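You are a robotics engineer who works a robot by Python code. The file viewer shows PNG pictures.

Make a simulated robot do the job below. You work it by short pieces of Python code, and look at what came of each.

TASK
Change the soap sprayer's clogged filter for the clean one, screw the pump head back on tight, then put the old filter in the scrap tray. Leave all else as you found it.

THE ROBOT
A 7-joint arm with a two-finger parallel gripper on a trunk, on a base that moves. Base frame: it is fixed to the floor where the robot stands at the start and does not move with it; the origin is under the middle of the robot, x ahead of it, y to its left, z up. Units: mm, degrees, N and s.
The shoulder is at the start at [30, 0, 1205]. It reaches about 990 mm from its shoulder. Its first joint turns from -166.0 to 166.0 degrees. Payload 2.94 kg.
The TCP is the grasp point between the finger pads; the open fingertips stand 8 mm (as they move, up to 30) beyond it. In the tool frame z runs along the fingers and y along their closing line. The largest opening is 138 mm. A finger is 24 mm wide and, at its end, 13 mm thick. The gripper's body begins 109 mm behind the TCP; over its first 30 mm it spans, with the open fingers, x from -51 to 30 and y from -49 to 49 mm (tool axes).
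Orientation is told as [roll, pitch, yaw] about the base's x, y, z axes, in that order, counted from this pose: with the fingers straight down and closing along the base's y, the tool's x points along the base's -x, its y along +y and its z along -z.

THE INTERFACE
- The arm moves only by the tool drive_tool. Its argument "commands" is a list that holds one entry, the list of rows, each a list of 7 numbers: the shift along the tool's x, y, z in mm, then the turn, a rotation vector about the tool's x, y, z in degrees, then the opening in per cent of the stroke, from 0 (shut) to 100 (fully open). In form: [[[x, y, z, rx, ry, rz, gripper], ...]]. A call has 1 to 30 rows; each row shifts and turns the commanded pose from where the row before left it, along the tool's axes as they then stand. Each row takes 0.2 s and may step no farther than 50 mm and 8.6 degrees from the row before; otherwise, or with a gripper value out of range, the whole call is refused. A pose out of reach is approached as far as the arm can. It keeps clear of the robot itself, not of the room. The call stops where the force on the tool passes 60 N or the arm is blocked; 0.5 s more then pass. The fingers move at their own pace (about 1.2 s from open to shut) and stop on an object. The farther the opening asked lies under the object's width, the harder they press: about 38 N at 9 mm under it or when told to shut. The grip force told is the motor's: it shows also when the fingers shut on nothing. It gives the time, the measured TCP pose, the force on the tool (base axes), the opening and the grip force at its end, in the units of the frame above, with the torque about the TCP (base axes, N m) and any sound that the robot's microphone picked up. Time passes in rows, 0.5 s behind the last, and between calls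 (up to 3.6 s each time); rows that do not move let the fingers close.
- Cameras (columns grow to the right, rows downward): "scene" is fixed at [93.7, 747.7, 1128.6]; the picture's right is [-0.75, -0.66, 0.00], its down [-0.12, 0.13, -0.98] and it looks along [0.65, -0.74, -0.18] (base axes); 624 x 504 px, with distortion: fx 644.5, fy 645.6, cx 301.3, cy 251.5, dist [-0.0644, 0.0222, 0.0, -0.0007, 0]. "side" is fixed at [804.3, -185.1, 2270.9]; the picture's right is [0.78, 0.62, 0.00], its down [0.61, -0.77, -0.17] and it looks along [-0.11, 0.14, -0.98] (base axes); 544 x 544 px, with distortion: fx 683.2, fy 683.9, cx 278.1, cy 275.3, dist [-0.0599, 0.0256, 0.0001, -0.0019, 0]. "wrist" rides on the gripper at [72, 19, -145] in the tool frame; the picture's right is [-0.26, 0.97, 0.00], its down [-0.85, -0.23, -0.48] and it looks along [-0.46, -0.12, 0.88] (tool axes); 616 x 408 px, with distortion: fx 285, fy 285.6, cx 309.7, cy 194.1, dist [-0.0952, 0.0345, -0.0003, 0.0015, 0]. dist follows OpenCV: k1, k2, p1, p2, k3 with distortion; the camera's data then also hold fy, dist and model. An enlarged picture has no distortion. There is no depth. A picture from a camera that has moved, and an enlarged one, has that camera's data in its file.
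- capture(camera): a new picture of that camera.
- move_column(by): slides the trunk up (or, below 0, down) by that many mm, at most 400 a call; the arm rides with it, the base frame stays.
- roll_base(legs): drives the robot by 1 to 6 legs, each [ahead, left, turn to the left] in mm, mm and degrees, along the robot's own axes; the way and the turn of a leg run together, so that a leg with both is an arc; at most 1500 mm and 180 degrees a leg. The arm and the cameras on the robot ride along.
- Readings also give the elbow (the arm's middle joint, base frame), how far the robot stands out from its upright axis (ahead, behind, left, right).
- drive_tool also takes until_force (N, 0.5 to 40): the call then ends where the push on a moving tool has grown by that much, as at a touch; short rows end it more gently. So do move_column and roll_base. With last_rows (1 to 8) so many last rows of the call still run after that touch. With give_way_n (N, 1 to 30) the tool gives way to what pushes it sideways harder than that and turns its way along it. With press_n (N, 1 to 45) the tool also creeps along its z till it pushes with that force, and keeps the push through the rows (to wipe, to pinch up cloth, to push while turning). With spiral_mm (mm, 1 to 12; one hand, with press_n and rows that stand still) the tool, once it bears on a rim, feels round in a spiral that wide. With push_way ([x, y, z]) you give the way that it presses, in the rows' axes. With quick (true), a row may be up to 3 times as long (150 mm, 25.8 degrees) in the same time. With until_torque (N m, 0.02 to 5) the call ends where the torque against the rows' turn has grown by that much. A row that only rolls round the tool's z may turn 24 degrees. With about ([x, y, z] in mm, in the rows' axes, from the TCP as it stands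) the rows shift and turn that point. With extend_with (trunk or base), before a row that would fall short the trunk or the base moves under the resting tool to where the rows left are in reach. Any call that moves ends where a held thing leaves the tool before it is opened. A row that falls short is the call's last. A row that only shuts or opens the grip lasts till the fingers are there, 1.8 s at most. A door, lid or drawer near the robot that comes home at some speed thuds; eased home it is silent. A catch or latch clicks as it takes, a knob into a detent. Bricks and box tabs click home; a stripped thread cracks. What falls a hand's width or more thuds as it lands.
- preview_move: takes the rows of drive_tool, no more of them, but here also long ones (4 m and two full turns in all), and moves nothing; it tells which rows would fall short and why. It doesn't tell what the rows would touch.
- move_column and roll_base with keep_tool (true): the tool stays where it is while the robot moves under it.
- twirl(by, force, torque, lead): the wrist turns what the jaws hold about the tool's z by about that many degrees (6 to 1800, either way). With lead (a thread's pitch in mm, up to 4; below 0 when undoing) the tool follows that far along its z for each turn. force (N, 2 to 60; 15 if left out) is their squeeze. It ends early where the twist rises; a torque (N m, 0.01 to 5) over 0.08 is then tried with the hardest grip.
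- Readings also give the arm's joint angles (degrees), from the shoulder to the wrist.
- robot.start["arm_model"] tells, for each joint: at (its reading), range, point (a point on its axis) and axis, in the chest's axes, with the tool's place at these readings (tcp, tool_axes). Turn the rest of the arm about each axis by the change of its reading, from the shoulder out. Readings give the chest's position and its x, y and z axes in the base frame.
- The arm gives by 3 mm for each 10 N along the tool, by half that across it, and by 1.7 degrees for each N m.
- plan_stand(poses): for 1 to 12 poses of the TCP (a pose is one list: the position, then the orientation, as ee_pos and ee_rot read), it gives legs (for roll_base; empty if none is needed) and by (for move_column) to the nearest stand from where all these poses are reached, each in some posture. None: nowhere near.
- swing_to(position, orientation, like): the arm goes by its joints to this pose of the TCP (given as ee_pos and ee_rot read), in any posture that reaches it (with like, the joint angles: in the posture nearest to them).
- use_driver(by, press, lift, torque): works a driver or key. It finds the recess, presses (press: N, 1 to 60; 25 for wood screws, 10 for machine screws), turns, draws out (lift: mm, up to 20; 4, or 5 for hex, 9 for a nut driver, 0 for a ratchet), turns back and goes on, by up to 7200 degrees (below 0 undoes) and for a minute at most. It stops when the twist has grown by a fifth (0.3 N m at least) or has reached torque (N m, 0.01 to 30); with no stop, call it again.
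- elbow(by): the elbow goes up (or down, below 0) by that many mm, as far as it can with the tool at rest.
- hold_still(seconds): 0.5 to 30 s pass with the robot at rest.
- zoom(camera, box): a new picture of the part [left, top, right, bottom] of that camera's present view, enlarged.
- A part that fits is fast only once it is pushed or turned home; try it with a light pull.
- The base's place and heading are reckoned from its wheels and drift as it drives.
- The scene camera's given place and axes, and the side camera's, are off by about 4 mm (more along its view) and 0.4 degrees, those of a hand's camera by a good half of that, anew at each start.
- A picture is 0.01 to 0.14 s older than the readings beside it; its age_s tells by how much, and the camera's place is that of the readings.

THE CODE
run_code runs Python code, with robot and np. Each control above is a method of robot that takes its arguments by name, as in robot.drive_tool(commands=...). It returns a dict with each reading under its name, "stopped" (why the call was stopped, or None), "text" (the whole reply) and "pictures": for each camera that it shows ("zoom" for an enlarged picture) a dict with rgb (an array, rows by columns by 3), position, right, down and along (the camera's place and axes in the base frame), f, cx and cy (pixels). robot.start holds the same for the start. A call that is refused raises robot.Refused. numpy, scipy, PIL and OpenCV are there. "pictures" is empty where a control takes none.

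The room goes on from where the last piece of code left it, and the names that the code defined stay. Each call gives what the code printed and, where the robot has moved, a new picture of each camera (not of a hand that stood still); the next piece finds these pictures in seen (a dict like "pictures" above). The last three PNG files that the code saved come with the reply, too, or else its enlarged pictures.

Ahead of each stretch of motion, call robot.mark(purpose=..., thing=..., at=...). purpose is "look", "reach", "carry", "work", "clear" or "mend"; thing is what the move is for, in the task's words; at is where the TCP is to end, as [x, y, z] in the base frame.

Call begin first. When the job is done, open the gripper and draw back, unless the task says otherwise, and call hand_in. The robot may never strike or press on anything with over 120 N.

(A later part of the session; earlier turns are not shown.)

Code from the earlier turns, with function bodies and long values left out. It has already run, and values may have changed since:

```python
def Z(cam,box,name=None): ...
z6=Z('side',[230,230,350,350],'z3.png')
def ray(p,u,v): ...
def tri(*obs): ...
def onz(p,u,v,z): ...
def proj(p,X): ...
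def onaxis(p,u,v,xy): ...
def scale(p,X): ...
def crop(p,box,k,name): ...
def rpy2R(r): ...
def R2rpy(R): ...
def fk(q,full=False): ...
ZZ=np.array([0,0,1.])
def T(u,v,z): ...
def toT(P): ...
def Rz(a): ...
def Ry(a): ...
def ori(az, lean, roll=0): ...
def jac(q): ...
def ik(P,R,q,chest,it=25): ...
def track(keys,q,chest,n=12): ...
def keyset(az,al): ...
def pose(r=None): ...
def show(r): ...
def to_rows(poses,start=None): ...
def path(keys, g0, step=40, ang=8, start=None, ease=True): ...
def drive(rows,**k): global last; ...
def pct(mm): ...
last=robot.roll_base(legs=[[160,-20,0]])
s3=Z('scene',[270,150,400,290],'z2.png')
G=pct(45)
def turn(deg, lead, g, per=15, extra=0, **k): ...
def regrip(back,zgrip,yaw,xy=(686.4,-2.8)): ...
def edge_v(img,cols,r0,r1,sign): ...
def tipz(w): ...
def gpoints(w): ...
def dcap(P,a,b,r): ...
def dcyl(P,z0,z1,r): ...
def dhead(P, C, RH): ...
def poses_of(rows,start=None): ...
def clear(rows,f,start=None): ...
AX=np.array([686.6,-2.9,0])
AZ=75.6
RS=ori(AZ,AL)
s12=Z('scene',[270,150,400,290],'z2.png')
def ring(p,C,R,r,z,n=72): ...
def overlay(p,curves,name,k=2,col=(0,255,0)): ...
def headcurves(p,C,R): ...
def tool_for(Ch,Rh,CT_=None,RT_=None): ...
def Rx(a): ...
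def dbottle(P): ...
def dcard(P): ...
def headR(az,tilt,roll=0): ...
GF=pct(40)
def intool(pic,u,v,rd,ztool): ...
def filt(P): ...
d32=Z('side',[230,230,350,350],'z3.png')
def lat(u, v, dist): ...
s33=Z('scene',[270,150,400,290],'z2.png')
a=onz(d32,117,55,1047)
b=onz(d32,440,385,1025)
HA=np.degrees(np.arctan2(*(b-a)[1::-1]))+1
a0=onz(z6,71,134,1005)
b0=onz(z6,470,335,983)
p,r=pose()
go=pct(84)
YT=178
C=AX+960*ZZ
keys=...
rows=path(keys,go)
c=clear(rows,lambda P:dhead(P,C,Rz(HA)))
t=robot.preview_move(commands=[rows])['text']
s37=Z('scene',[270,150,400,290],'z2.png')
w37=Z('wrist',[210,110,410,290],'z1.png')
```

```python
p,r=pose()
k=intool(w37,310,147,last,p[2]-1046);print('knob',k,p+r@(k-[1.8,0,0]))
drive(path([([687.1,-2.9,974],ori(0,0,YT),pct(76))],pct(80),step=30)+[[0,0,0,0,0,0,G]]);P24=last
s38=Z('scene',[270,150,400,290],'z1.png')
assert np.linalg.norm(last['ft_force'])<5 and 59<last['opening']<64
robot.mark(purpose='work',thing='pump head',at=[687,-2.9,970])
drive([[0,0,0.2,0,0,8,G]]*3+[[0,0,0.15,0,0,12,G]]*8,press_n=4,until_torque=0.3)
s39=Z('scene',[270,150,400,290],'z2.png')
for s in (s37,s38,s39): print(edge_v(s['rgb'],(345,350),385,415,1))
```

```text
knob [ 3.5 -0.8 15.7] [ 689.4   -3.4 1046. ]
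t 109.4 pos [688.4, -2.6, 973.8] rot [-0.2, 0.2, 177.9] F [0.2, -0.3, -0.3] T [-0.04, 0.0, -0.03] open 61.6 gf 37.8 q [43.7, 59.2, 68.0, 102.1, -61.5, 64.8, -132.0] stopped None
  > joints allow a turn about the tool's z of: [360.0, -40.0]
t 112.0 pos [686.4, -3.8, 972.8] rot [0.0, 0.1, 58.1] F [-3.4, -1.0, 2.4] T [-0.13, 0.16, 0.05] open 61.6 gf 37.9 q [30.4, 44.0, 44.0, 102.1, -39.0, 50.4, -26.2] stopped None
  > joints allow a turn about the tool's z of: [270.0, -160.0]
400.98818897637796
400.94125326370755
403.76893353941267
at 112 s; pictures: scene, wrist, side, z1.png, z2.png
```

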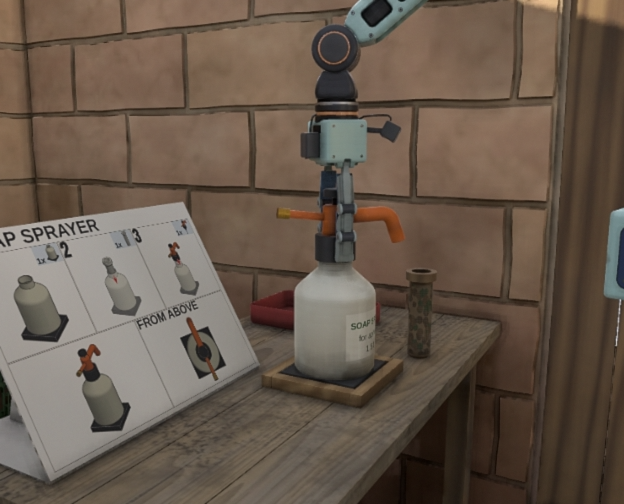

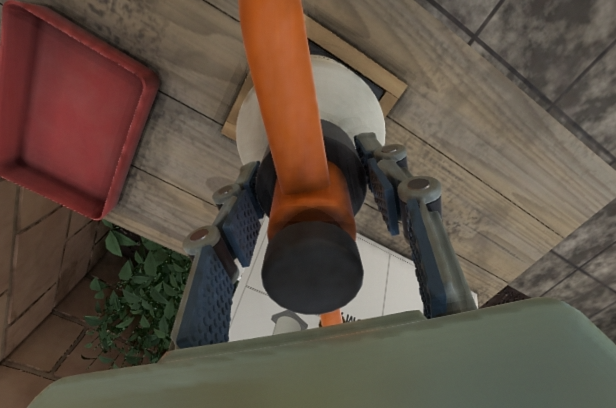

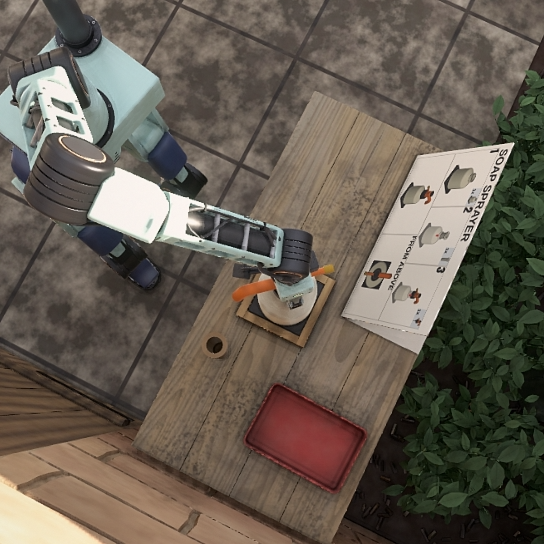

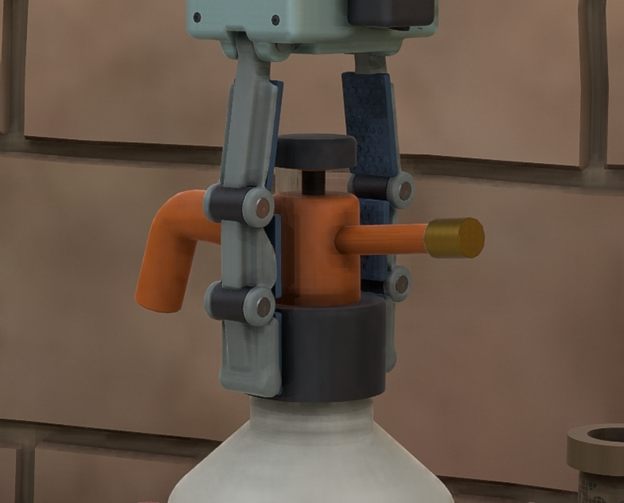

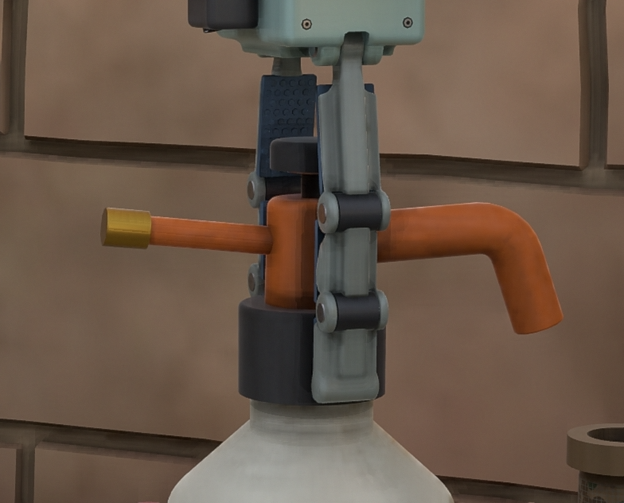

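```python
p,r=pose()
d=r.T@[-1.3,-0.3,0]
drive([[float(d[0]),float(d[1]),0.1,0,0,8,G]]+[[0,0,0.16,0,0,14.5,G]]*16,press_n=3,until_torque=0.3)
s40=Z('scene',[270,150,400,290],'z2.png')
print(edge_v(s40['rgb'],(345,350),385,416,1))
```

```text
t 115.9 pos [687.9, -4.2, 970.3] rot [-0.1, 0.2, 177.7] F [1.8, -0.8, 1.1] T [-0.12, 0.13, 0.04] open 61.6 gf 38.1 q [-15.9, 36.9, -18.4, 102.3, 16.2, 43.2, 171.5] stopped None
  > joints allow a turn about the tool's z of: [30.0, -360.0]
410.60306406685237
at 116 s; pictures: scene, wrist, side, z2.png
```

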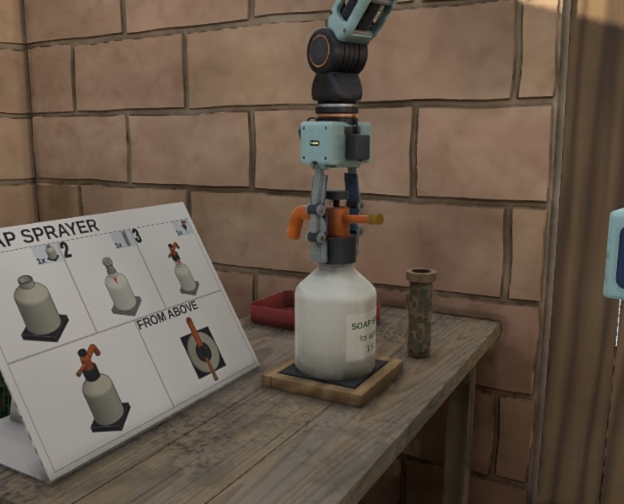

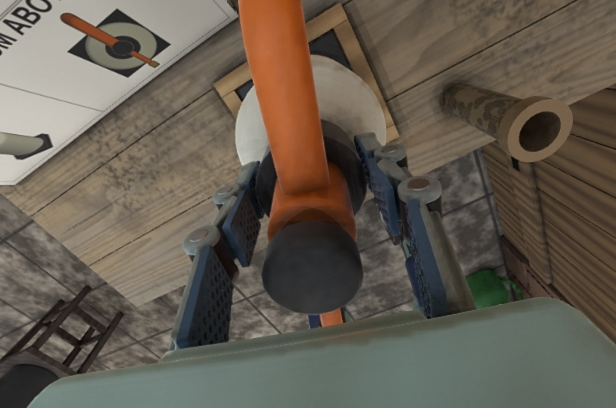

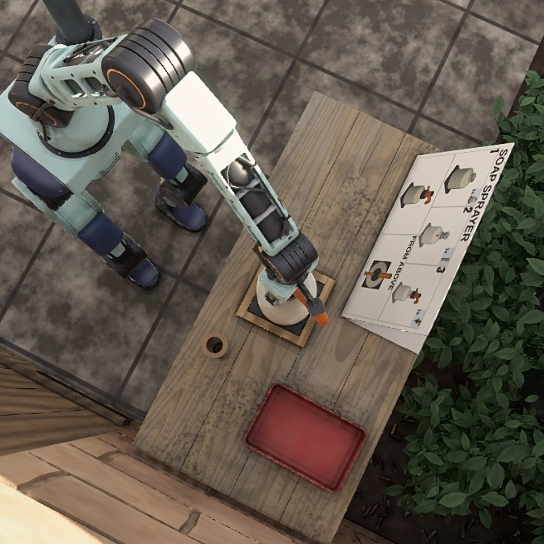

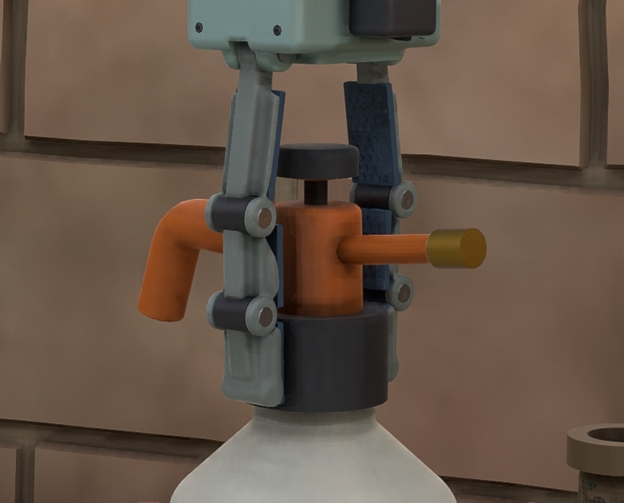

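```python
robot.mark(purpose='reach',thing='pump head',at=[686.6,-2.9,970])
regrip(-360,970,178,xy=(686.6,-2.9))
assert np.linalg.norm(last['ft_force'])<6 and 59<last['opening']<64
robot.mark(purpose='work',thing='pump head',at=[686.6,-2.9,966])
drive([[0,0,0.1,0,0,9,G]]+[[0,0,0.2,0,0,18,G]]*19+[[0,0,0.1,0,0,9,G]],press_n=3,until_torque=0.3)
s41=Z('scene',[270,150,400,290],'z2.png')
print(edge_v(s41['rgb'],(345,350),395,428,1))
```

```text
t 120.4 pos [686.1, -2.9, 1059.4] rot [0.1, 0.2, 178.1] F [-0.4, 0.3, 0.4] T [0.0, -0.01, 0.01] open 79.8 gf 0.1 q [34.7, 36.6, 50.5, 99.1, -32.2, 59.8, -151.0] stopped None
  > joints allow a turn about the tool's z of: [360.0, -40.0]
t 122.2 pos [688.4, -3.3, 969.5] rot [0.0, 0.1, 177.7] F [0.3, -0.8, -0.4] T [-0.05, 0.05, 0.02] open 61.8 gf 38.1 q [30.2, 44.3, 43.7, 102.0, -39.2, 50.0, -145.9] stopped None
  > joints allow a turn about the tool's z of: [360.0, -40.0]
t 126.9 pos [688.4, -4.5, 965.9] rot [0.1, 0.2, 177.6] F [1.2, -1.4, 2.9] T [0.08, 0.01, 0.05] open 61.8 gf 37.6 q [-32.7, 43.9, -41.6, 102.1, 37.7, 48.6, 155.6] stopped None
  > joints allow a turn about the tool's z of: [30.0, -360.0]
423.42857142857144
at 127 s; pictures: scene, wrist, side, z2.png
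```

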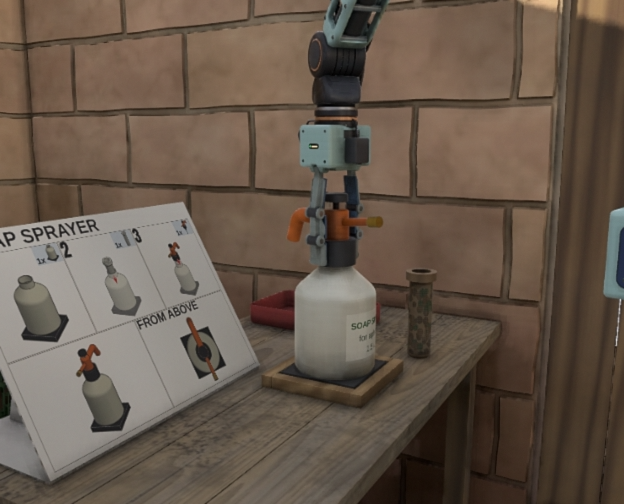

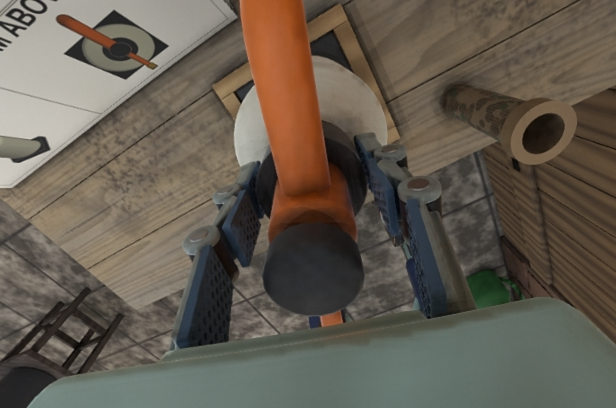

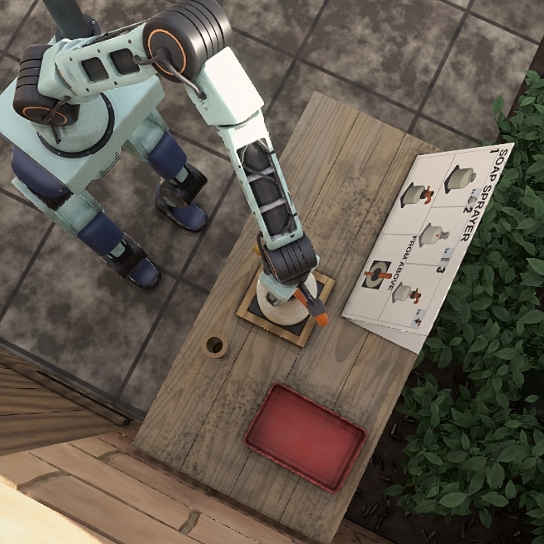

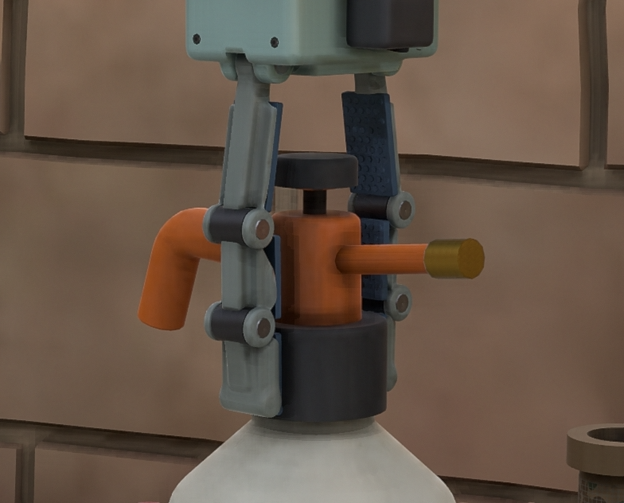

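```python
robot.mark(purpose='reach',thing='pump head',at=[686.6,-2.9,966])
regrip(-360,966,178,xy=(686.4,-3.0))
assert np.linalg.norm(last['ft_force'])<6 and 59<last['opening']<64
robot.mark(purpose='work',thing='pump head',at=[686.6,-2.9,964])
drive([[0,0,0.1,0,0,9,G]]+[[0,0,0.17,0,0,15,G]]*7+[[0,0,0.07,0,0,6,G]]*16,press_n=3,until_torque=0.35)
s42=Z('scene',[270,150,400,290],'z2.png')
print(edge_v(s42['rgb'],(345,350),405,432,1))
```

```text
t 131.6 pos [687.6, -1.8, 1055.0] rot [0.2, 0.1, 178.2] F [0.0, 0.5, -1.0] T [0.0, 0.01, 0.02] open 79.7 gf 0.0 q [21.8, 31.1, 31.6, 99.0, -19.4, 55.4, -160.8] stopped None
  > joints allow a turn about the tool's z of: [360.0, -40.0]
t 133.4 pos [685.8, -3.2, 965.5] rot [0.1, -0.2, 177.8] F [-0.5, 0.8, -0.8] T [0.0, 0.0, 0.05] open 61.7 gf 37.9 q [19.0, 39.3, 27.6, 102.4, -24.8, 44.5, -156.4] stopped None
  > joints allow a turn about the tool's z of: [360.0, -40.0]
t 137.6 pos [685.6, -4.2, 963.4] rot [0.1, -0.1, 9.8] F [-0.5, 1.7, 0.4] T [0.01, 0.02, -0.39] open 61.7 gf 37.7 q [-10.4, 36.7, -11.1, 102.5, 10.2, 41.6, -16.0] stopped stopped in row 18: the torque grew by the amount asked; the commanded pose is now the measured one
  > joints allow a turn about the tool's z of: [230.0, -210.0]
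  > stopped in row 18: the torque grew by the amount asked; the commanded pose is now the measured one
425.0528455284553
at 138 s; pictures: scene, wrist, side, z2.png
```

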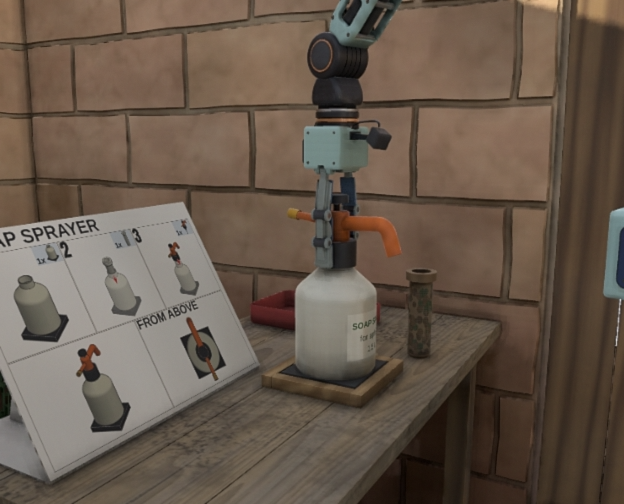

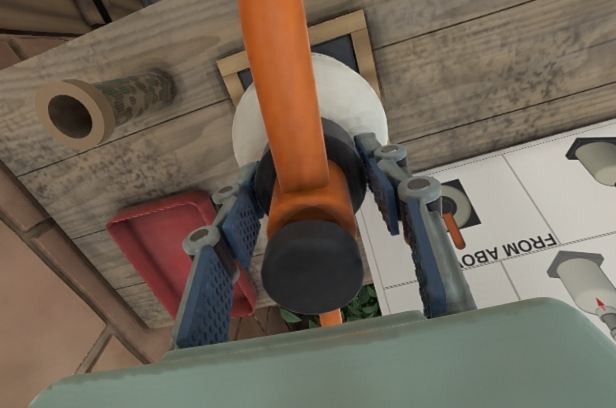

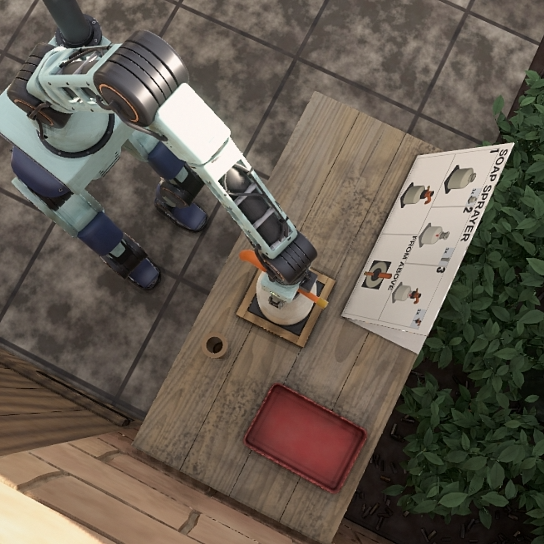

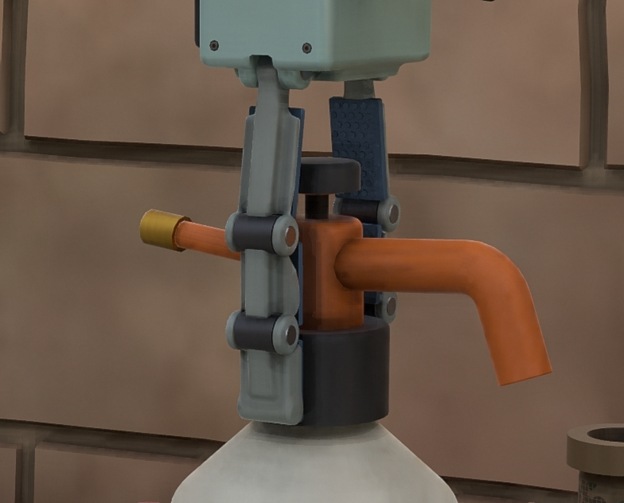

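```python
for i in range(6):
    tq=last['wrist_torque'][2]
    n=4 if tq<0.55 else 2
    drive([[0,0,0.05,0,0,2.5,G]]*n)
    if last['wrist_torque'][2]>=0.78 or last['stopped']: break
s43=Z('scene',[270,150,400,290],'z2.png')
print(edge_v(s43['rgb'],(345,350),405,432,1))
```

```text
t 138.8 pos [686.1, -3.2, 963.8] rot [0.2, -0.1, 1.5] F [-1.2, 1.1, 3.0] T [0.03, 0.19, 0.63] open 61.7 gf 37.5 q [-11.9, 37.0, -13.0, 102.4, 11.9, 41.8, -8.9] stopped None
  > joints allow a turn about the tool's z of: [220.0, -220.0]
t 139.4 pos [686.1, -3.3, 963.7] rot [0.1, -0.1, -3.2] F [-0.9, 2.3, 1.8] T [0.01, 0.08, 0.61] open 61.7 gf 37.6 q [-12.7, 37.2, -14.1, 102.4, 12.9, 41.9, -5.0] stopped None
  > joints allow a turn about the tool's z of: [210.0, -220.0]
t 140.2 pos [685.2, -3.9, 963.5] rot [0.3, 0.0, -6.5] F [-2.5, 0.6, 2.5] T [0.0, -0.03, 1.5] open 61.7 gf 38.1 q [-13.2, 37.2, -14.8, 102.5, 13.6, 42.0, -2.4] stopped None
  > joints allow a turn about the tool's z of: [210.0, -230.0]
425.41616766467064
at 140 s; pictures: scene, wrist, side, z2.png
```

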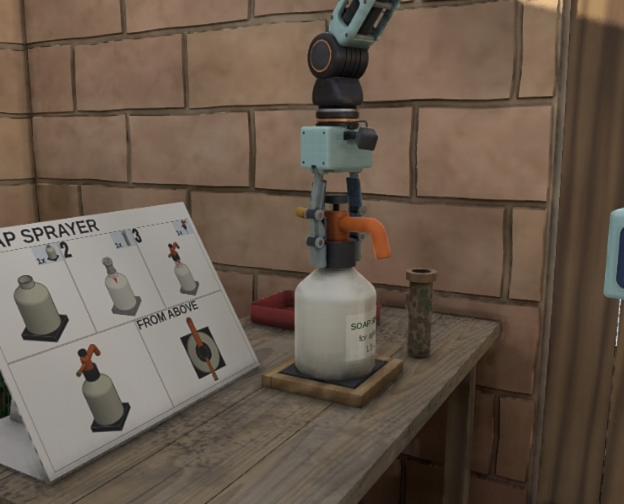

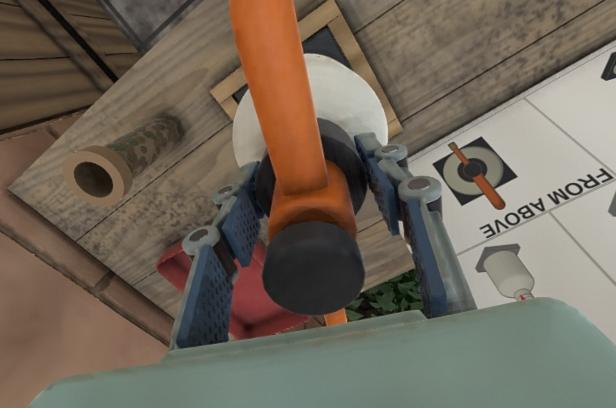

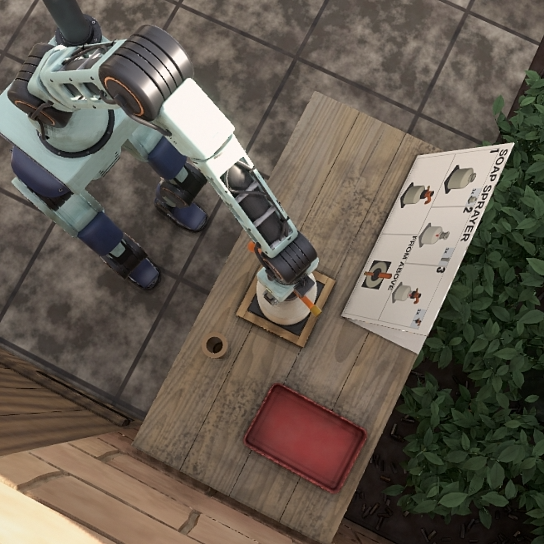

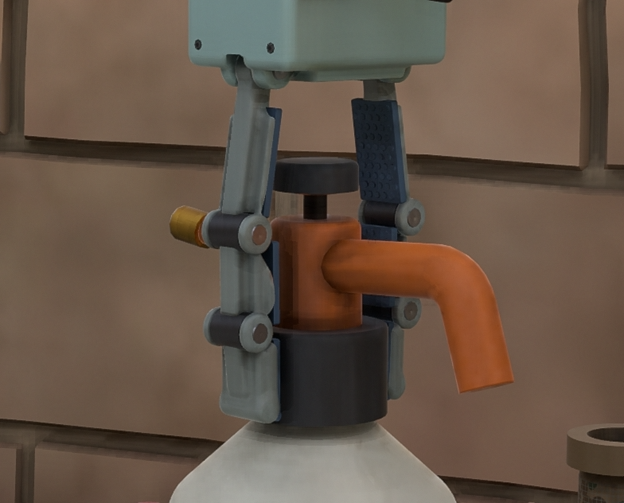

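```python
FO=np.array([642.9,-181.7,891.]);AT=11
RP=ori(AT,-43);PP=FO-14*RP[:,2]
p,r=pose();go=pct(80)
CH=AX+949.5*ZZ;RH=Rz(170)
keys=[(p+75*ZZ,r,go),(np.array([688,-75,1062]),ori(0,-8),go),(PP-105*RP[:,2]+10*ZZ+[-10,10,0],ori(8,-36),pct(76)),(PP-55*RP[:,2],RP,pct(76))]
rowsA=path(keys,go,step=36,ang=7);print(len(rowsA))
print('head',clear(rowsA,lambda P:dhead(P,CH,RH)));print('bottle',clear(rowsA,dbottle));print('card',clear(rowsA,dcard));print('filter',clear(rowsA,lambda P:dcyl(P-FO*[1,1,0],750,898,26.5)))
TC=np.array([905.5,-214,0]);dT=Rz(AT)[:,0]
FT=TC-57*dT+780*ZZ
RE=ori(AT,44.5);PE=FT-14*RE[:,2]
st=(PP,RP)
keysB=[(PP+35*ZZ,RP,GF),(np.array([740,-205,935]),ori(AT,5),GF),(PE+70*ZZ-8*dT,ori(AT,40),GF),(PE+14*ZZ,RE,GF)]
rowsB=path(keysB,GF,step=30,ang=6.5,start=st);print(len(rowsB))
ax_t=RP.T@[0,0,-1]
for P,R,w in poses_of(rowsB,st):
    f=P+14*R[:,2];b=f+140*R@ax_t;print(toT(f).round(0),toT(b).round(0),'gripper low',round((P+gpoints(52)@R.T)[:,2].min()))
mid=to_rows([(PP,RP,GF)],(PP-55*RP[:,2],RP))
print(robot.preview_move(commands=[rowsA+mid])['text'])
big=to_rows([(k[0],k[1],k[2]) for k in keys]+[(PP,RP,GF)]+[(P,R,GF) for P,R,w in poses_of(rowsB,st)])
print(robot.preview_move(commands=[big])['text'])
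```

```text
11
head [8, 20, 16, -6, 8, 31, 46, 60, 69, 75, 77]
bottle [11, 30, 49, 61, 63, 57, 55, 63, 60, 56, 51]
card [188, 206, 218, 234, 244, 237, 212, 186, 157, 144, 140]
filter [120, 143, 155, 148, 142, 131, 114, 94, 74, 47, 31]
17
[ 75. 275. 910.] [ 75. 275. 770.] gripper low 891
[ 75. 275. 926.] [ 80. 275. 786.] gripper low 906
[ 81. 273. 925.] [101. 272. 786.] gripper low 905
[ 90. 268. 924.] [126. 268. 788.] gripper low 905
[102. 262. 923.] [153. 261. 793.] gripper low 904
[117. 255. 922.] [182. 254. 798.] gripper low 904
[132. 248. 922.] [211. 246. 806.] gripper low 905
[148. 240. 921.] [239. 238. 815.] gripper low 905
[164. 233. 921.] [266. 230. 826.] gripper low 905
[180. 225. 918.] [292. 222. 835.] gripper low 901
[199. 215. 909.] [320. 212. 839.] gripper low 891
[220. 205. 896.] [348. 202. 840.] gripper low 877
[238. 197. 879.] [372. 193. 838.] gripper low 860
[253. 190. 861.] [390. 187. 834.] gripper low 841
[261. 188. 840.] [400. 185. 825.] gripper low 821
[266. 188. 810.] [406. 185. 802.] gripper low 791
[267. 189. 794.] [407. 185. 788.] gripper low 775
every row is in reach
every row is in reach
at 140 s; pictures: scene, wrist, side
```

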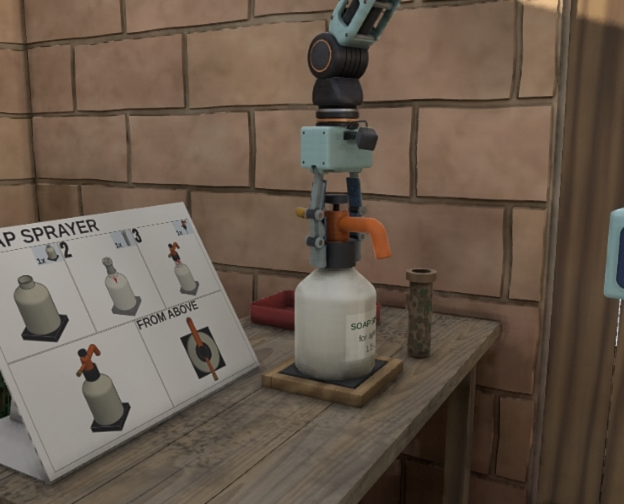

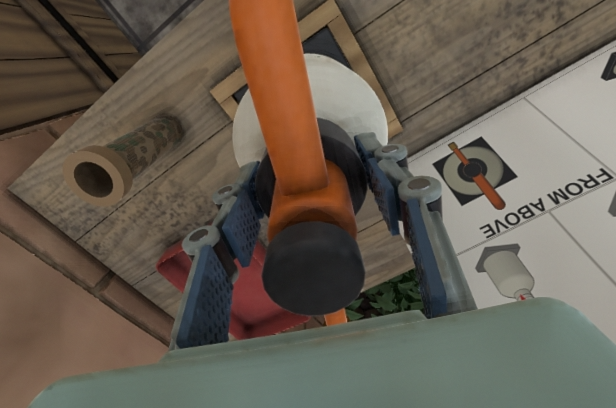

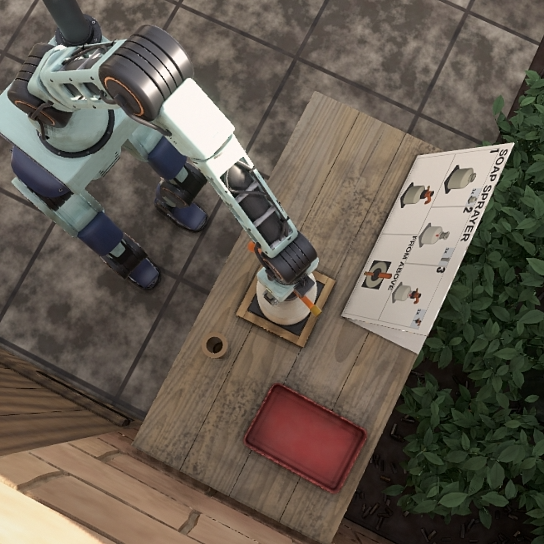

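```python
keys=[(p+112*ZZ,r,go),(np.array([688,-75,1078]),ori(0,-10),go),(PP-105*RP[:,2]+10*ZZ+[-10,10,0],ori(8,-36),pct(76)),(PP-55*RP[:,2],RP,pct(76))]
rowsA=path(keys,go,step=36,ang=7)
c=clear(rowsA,lambda P:dhead(P,CH,RH));print(c);assert min(c)>=8
robot.mark(purpose='clear',thing='pump head',at=[float(x) for x in p+112*ZZ])
drive([[0,0,0,0,0,0,go]])
robot.mark(purpose='reach',thing='old filter',at=[float(x) for x in PP])
p,r=pose();keys[0]=(np.array([686.3,-3.3,1076]),ori(0,0,-7),go)
rowsA=path(keys,go,step=36,ang=7)
c=clear(rowsA,lambda P:dhead(P,CH,RH));print(c);assert min(c)>=7
drive(rowsA);P25=last
w44=Z('wrist',[220,50,400,210])
overlay(w44,[ring(w44,FO,np.eye(3),*a) for a in ((26.25,7),(26.25,-7),(20.2,-135))],'z1.png')
s44=Z('scene',[270,150,470,370],'z2.png')
```

```text
[8, 20, 21, 23, 13, 15, 31, 47, 61, 69, 75, 77]
t 141.0 pos [686.8, -3.7, 961.8] rot [0.2, -0.1, -9.6] F [-0.4, -0.2, 0.3] T [-0.02, 0.0, 0.04] open 79.7 gf 0.0 q [-13.6, 37.4, -15.5, 102.5, 14.3, 42.0, 0.0] stopped None
  > mean force: [-0.57, 0.3, 0.72]
  > joints allow a turn about the tool's z of: [210.0, -230.0]
[8, 21, 22, 24, 13, 14, 30, 46, 61, 69, 75, 77]
t 144.0 pos [689.7, -173.3, 941.6] rot [0.1, 43.1, 11.4] F [0.1, -0.1, -0.4] T [0.02, 0.01, -0.07] open 76.3 gf 0.1 q [4.8, 78.2, -16.4, 36.3, -0.9, 106.1, -25.3] stopped None
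  > joints allow a turn about the tool's z of: [210.0, -160.0]
at 144 s; pictures: scene, wrist, side, z1.png, z2.png
```

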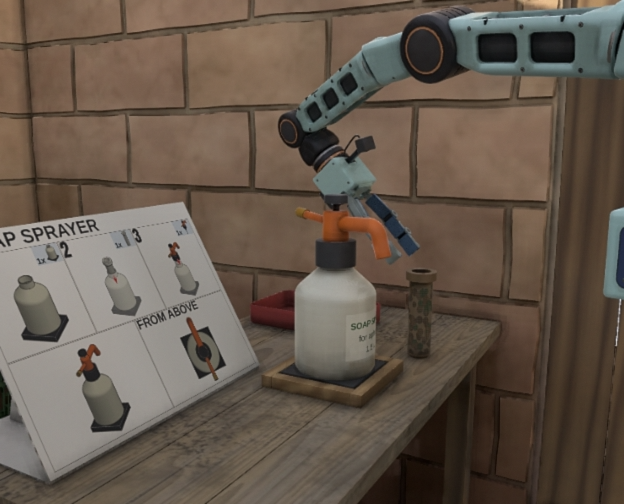

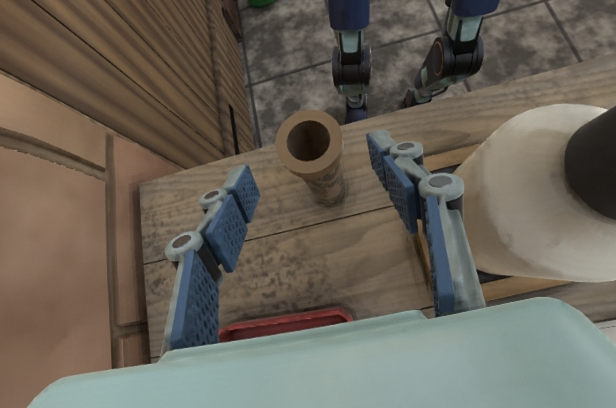

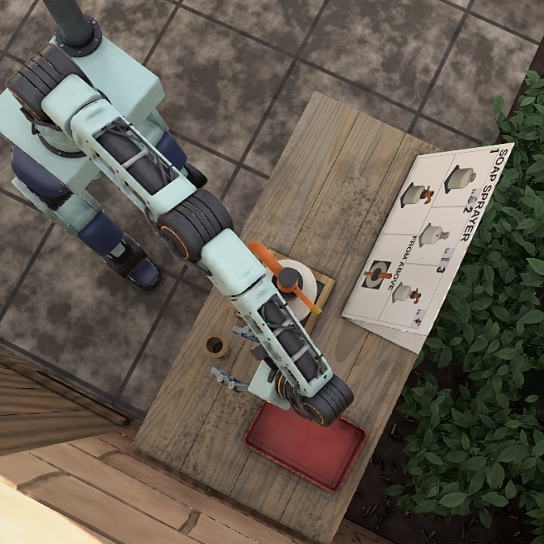

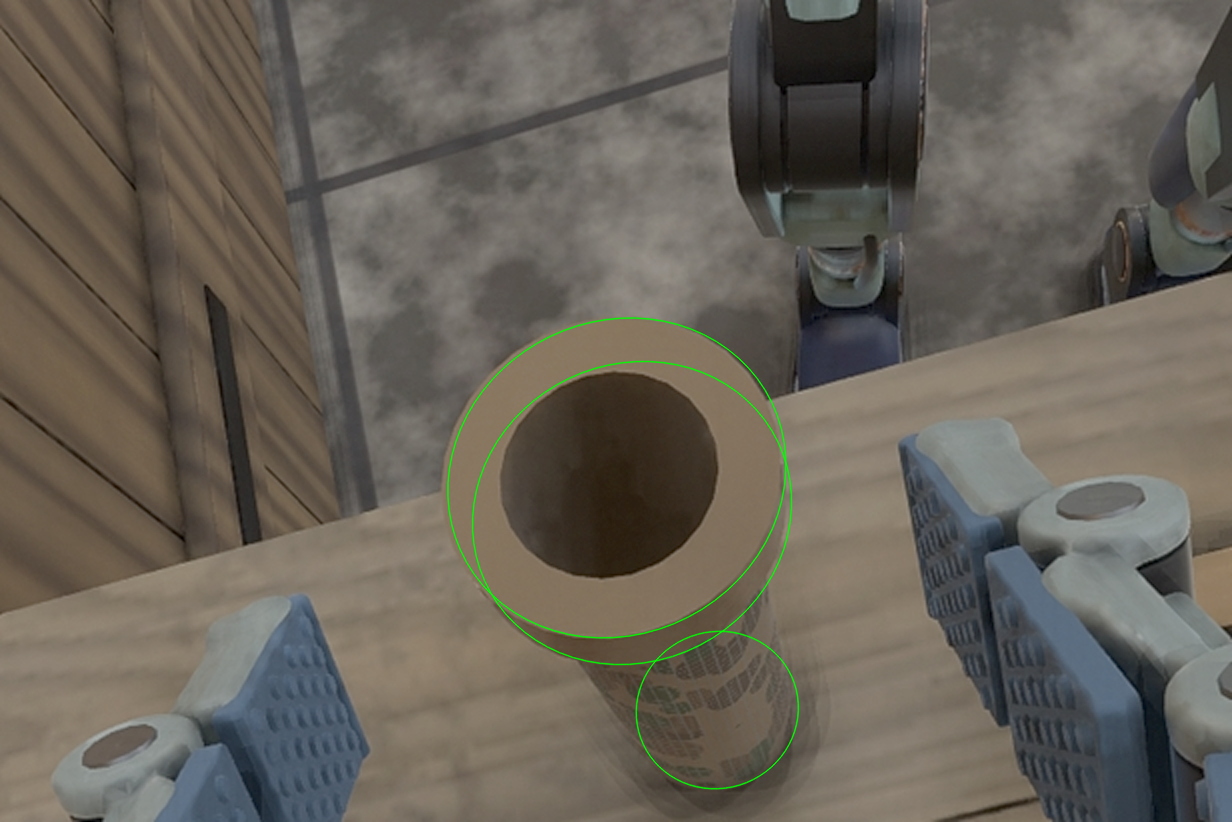

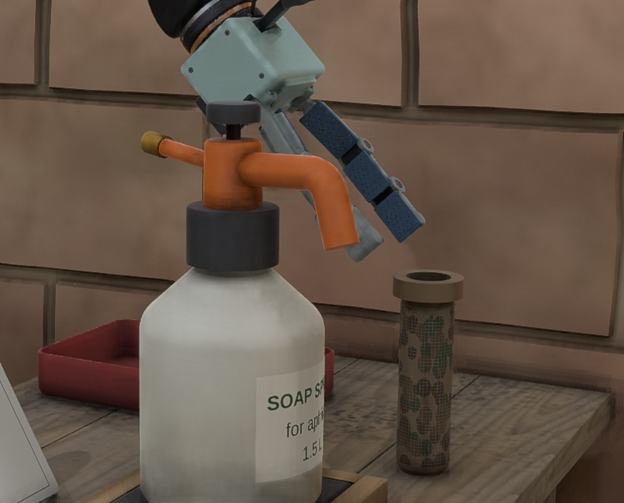

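```python
PP2=PP-0.8*RP[:,1]
drive(path([(PP2,RP,pct(66))],pct(76),step=22)+[[0,0,0,0,0,0,GF]]);P26=last
w45=Z('wrist',[220,70,400,260],'z1.png')
assert 48<last['opening']<54
p,r=pose()
keysB=[(p+45*ZZ,r,GF),(np.array([740,-205,958]),ori(AT,5),GF),(PE+75*ZZ-8*dT,ori(AT,40),GF),(PE+16*ZZ,RE,GF)]
rowsB=path(keysB,GF,step=28,ang=6)
t=robot.preview_move(commands=[rowsB])['text'];print(len(rowsB),t);assert 'every row' in t
robot.mark(purpose='carry',thing='old filter',at=[float(x) for x in PE])
drive(rowsB[:-2]);P27=last
d46=Z('side',[200,330,380,510],'z2.png')
w46=Z('wrist',[170,0,450,260],'z3.png')
print(last['elbow'],PE,poses_of(rowsB,(p,r))[-3][0])
```

```text
t 145.9 pos [652.9, -181.8, 903.1] rot [-0.3, 43.0, 10.6] F [0.8, -0.2, -0.1] T [0.03, 0.02, 0.0] open 51.5 gf 37.6 q [3.7, 73.8, -16.4, 53.2, -1.1, 93.7, -24.5] stopped None
  > joints allow a turn about the tool's z of: [220.0, -160.0]
19 every row is in reach
t 149.8 pos [836.0, -224.4, 847.9] rot [0.1, -41.3, 10.8] F [0.5, 1.4, 0.0] T [-0.03, 0.04, -0.01] open 51.5 gf 37.9 q [52.9, 69.6, 36.7, 90.3, 21.7, -1.0, -78.9] stopped None
  > joints allow a turn about the tool's z of: [340.0, -210.0]
[417.8, -285.9, 1305.0] [ 839.9 -226.7  790. ] [ 835.5 -228.2  849.1]
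at 150 s; pictures: scene, wrist, side, z1.png, z2.png, z3.png
```

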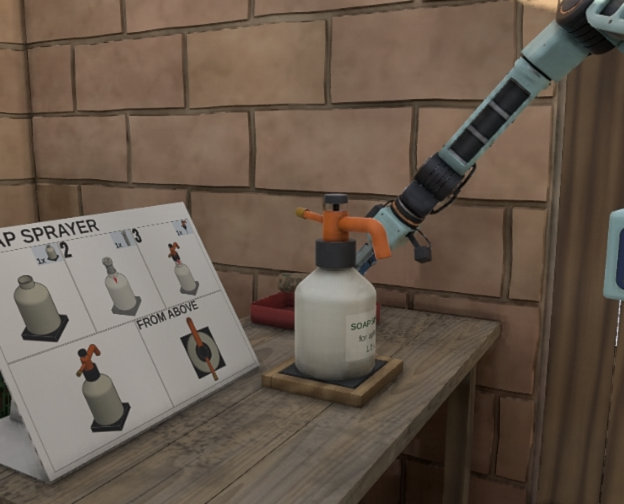

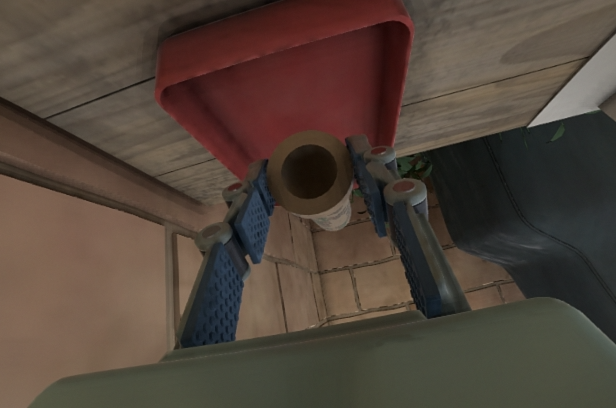

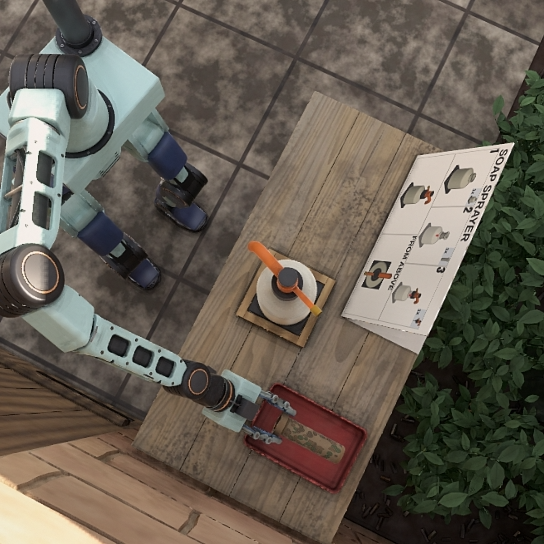

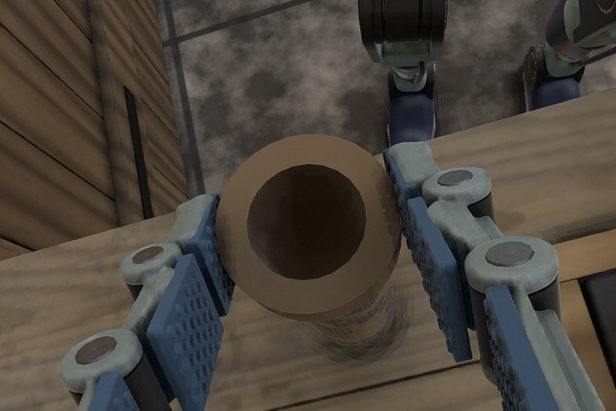

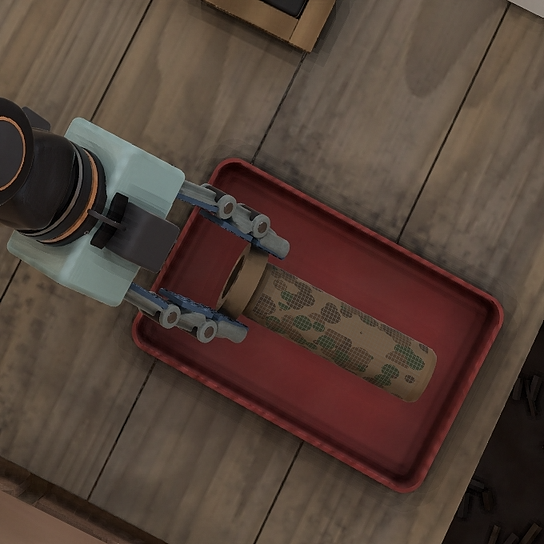

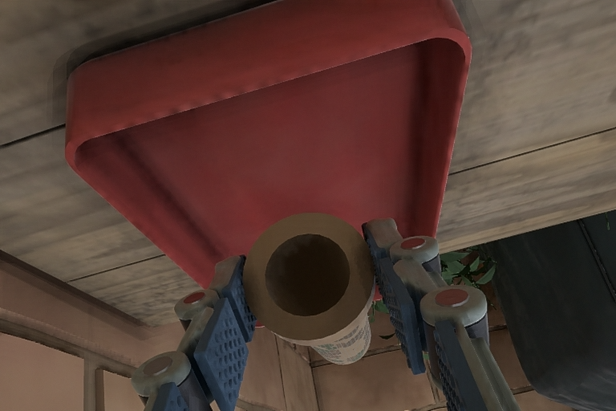

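```python
drive(path([(PE+12*ZZ,RE,GF)],GF,step=22))
p,r=pose()
drive([list(map(float,r.T@[0,0,-3]))+[0,0,0,GF]]*8,until_force=2.5);P28=last
p,r=pose();print('flange centre',p+14*r[:,2])
d47=Z('side',[200,330,380,510],'z2.png')
w47=Z('wrist',[170,0,450,260],'z3.png')
```

```text
t 151.0 pos [839.5, -227.3, 802.1] rot [0.1, -44.8, 10.9] F [0.2, -0.2, -0.4] T [0.01, 0.03, -0.01] open 51.5 gf 37.9 q [57.7, 80.8, 42.8, 86.7, 14.7, -4.9, -82.9] stopped None
  > joints allow a turn about the tool's z of: [350.0, -260.0]
t 152.7 pos [838.8, -228.4, 790.2] rot [0.1, -44.8, 10.8] F [-0.1, 0.2, 1.3] T [0.01, 0.01, -0.01] open 51.5 gf 37.6 q [57.7, 82.6, 42.9, 85.5, 13.6, -5.1, -83.1] stopped stopped in row 6: the force on the tool changed by as much as was asked; the commanded pose now lies on the row's line, as far along as the tool got
  > joints allow a turn about the tool's z of: [350.0, -260.0]
  > stopped in row 6: the force on the tool changed by as much as was asked; the commanded pose now lies on the row's line, as far along as the tool got
flange centre [ 848.5 -226.5  780.3]
at 153 s; pictures: scene, wrist, side, z2.png, z3.png
```

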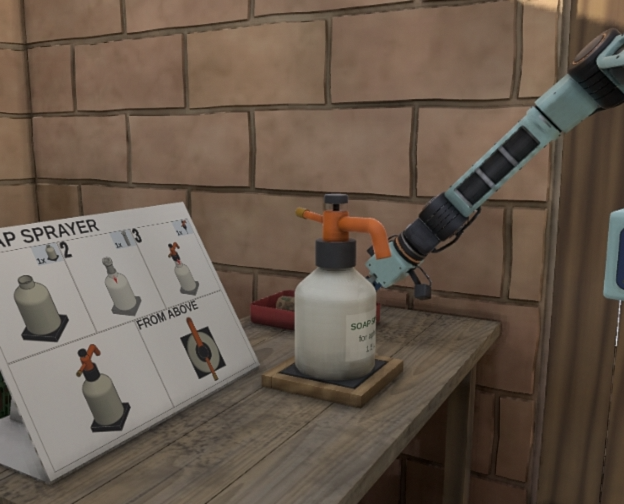

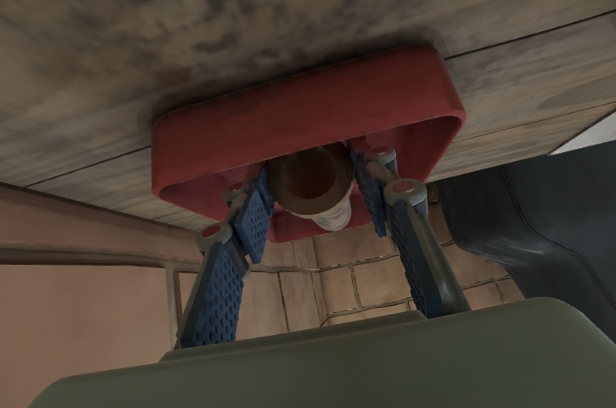

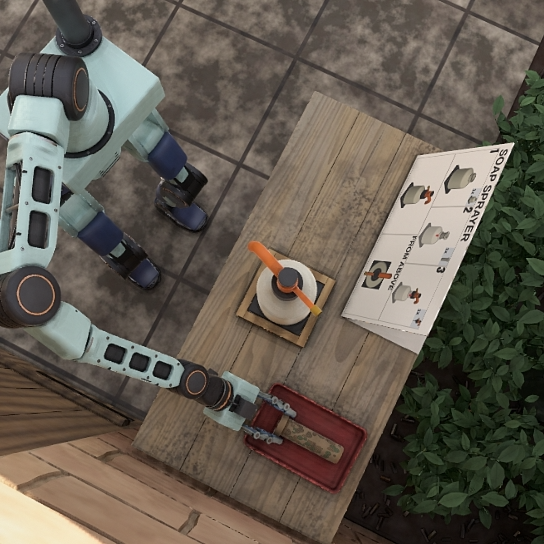

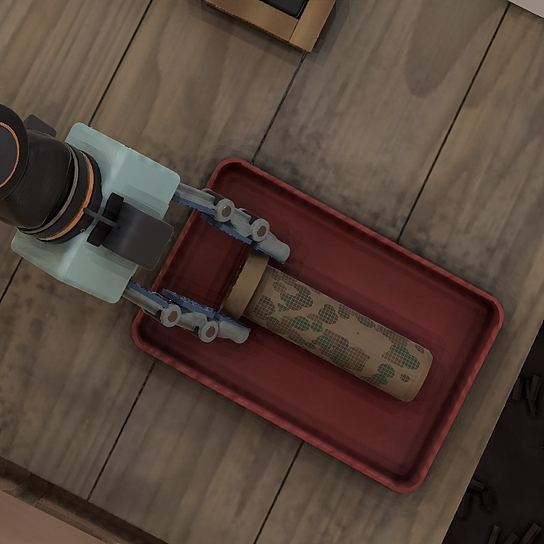

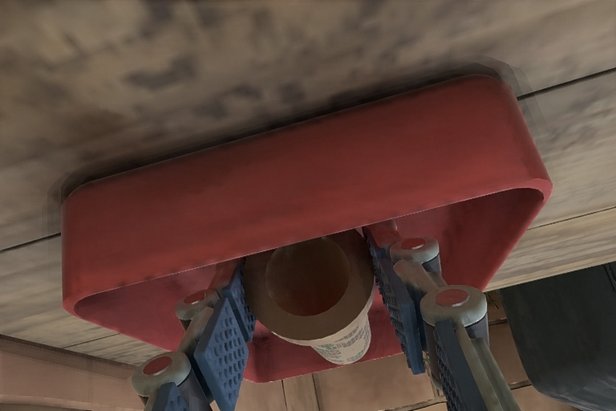

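```python
p,r=pose();g=pct(74)
end=np.array([715,-255,1000.])
robot.mark(purpose='clear',thing='old filter',at=[float(x) for x in end])
keys=[(p+55*ZZ-28*dT,r,g),(end,ori(AT,30),100)]
rows=path(keys,g,step=34)
print(clear(rows,dbottle),clear(rows,lambda P:dhead(P,CH,RH)))
drive([[0,0,0,0,0,0,g]]+rows)
robot.hold_still(seconds=1.5)
f1=Z('scene',[240,180,440,420],'z1.png')
f2=Z('side',[200,220,400,510],'z2.png')
f3=Z('scene',[270,150,400,290],'z3.png')
print(edge_v(f3['rgb'],(345,350),405,432,1),edge_v(s3['rgb'],(345,350),405,432,1))
```

```text
[136, 133, 128, 122, 117, 114, 118, 125, 131] [170, 170, 165, 154, 149, 144, 139, 141, 143]
t 155.6 pos [716.2, -253.8, 1000.2] rot [0.1, -29.8, 11.4] F [-0.2, 0.0, 0.1] T [0.02, 0.01, -0.01] open 137.8 gf 0.1 q [52.5, 35.6, 23.9, 107.8, 23.4, 19.3, -67.4] stopped None
  > joints allow a turn about the tool's z of: [270.0, -180.0]
425.42452830188677 425.4855769230769
at 157 s; pictures: scene, wrist, side, z1.png, z2.png, z3.png
```

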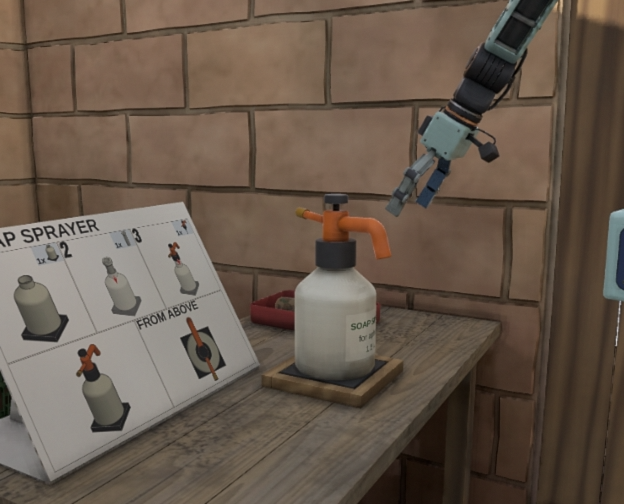

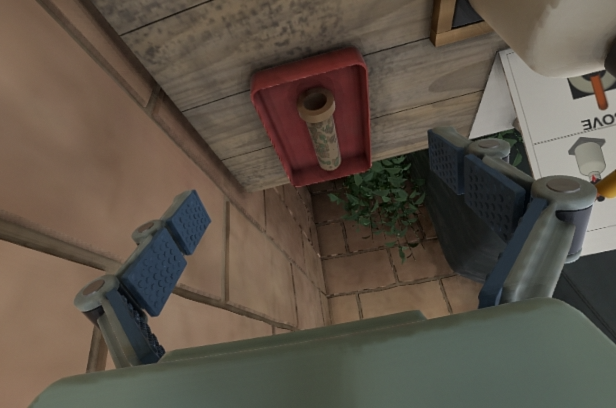

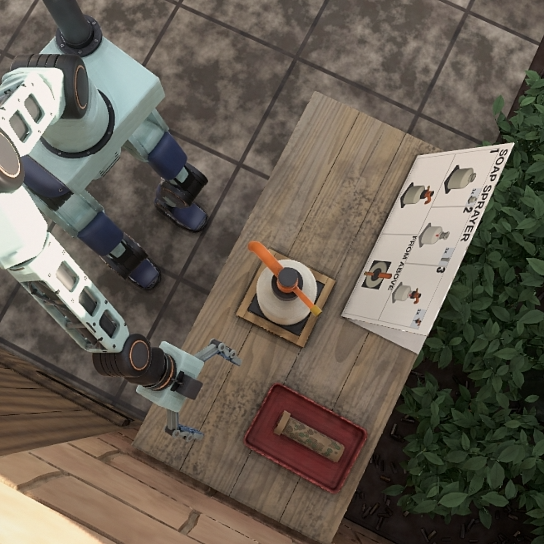

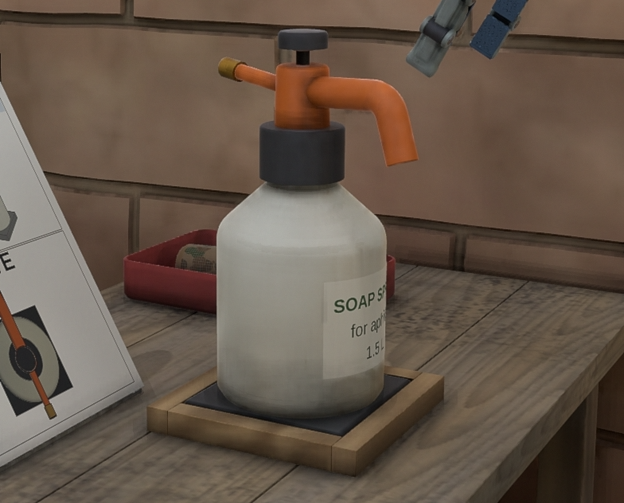

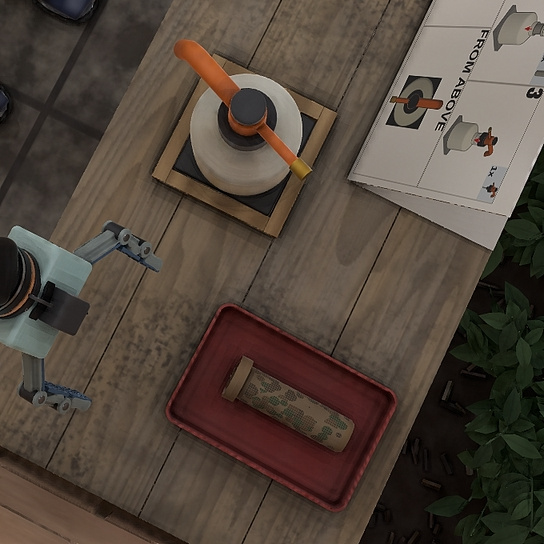

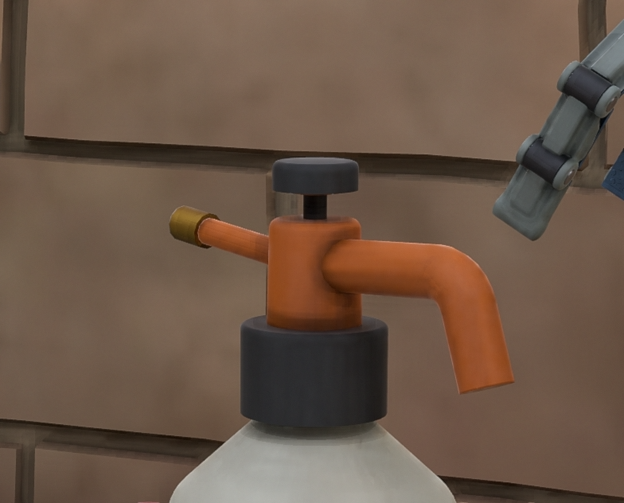

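Request:
hand_in()

```text
Handed in.
```

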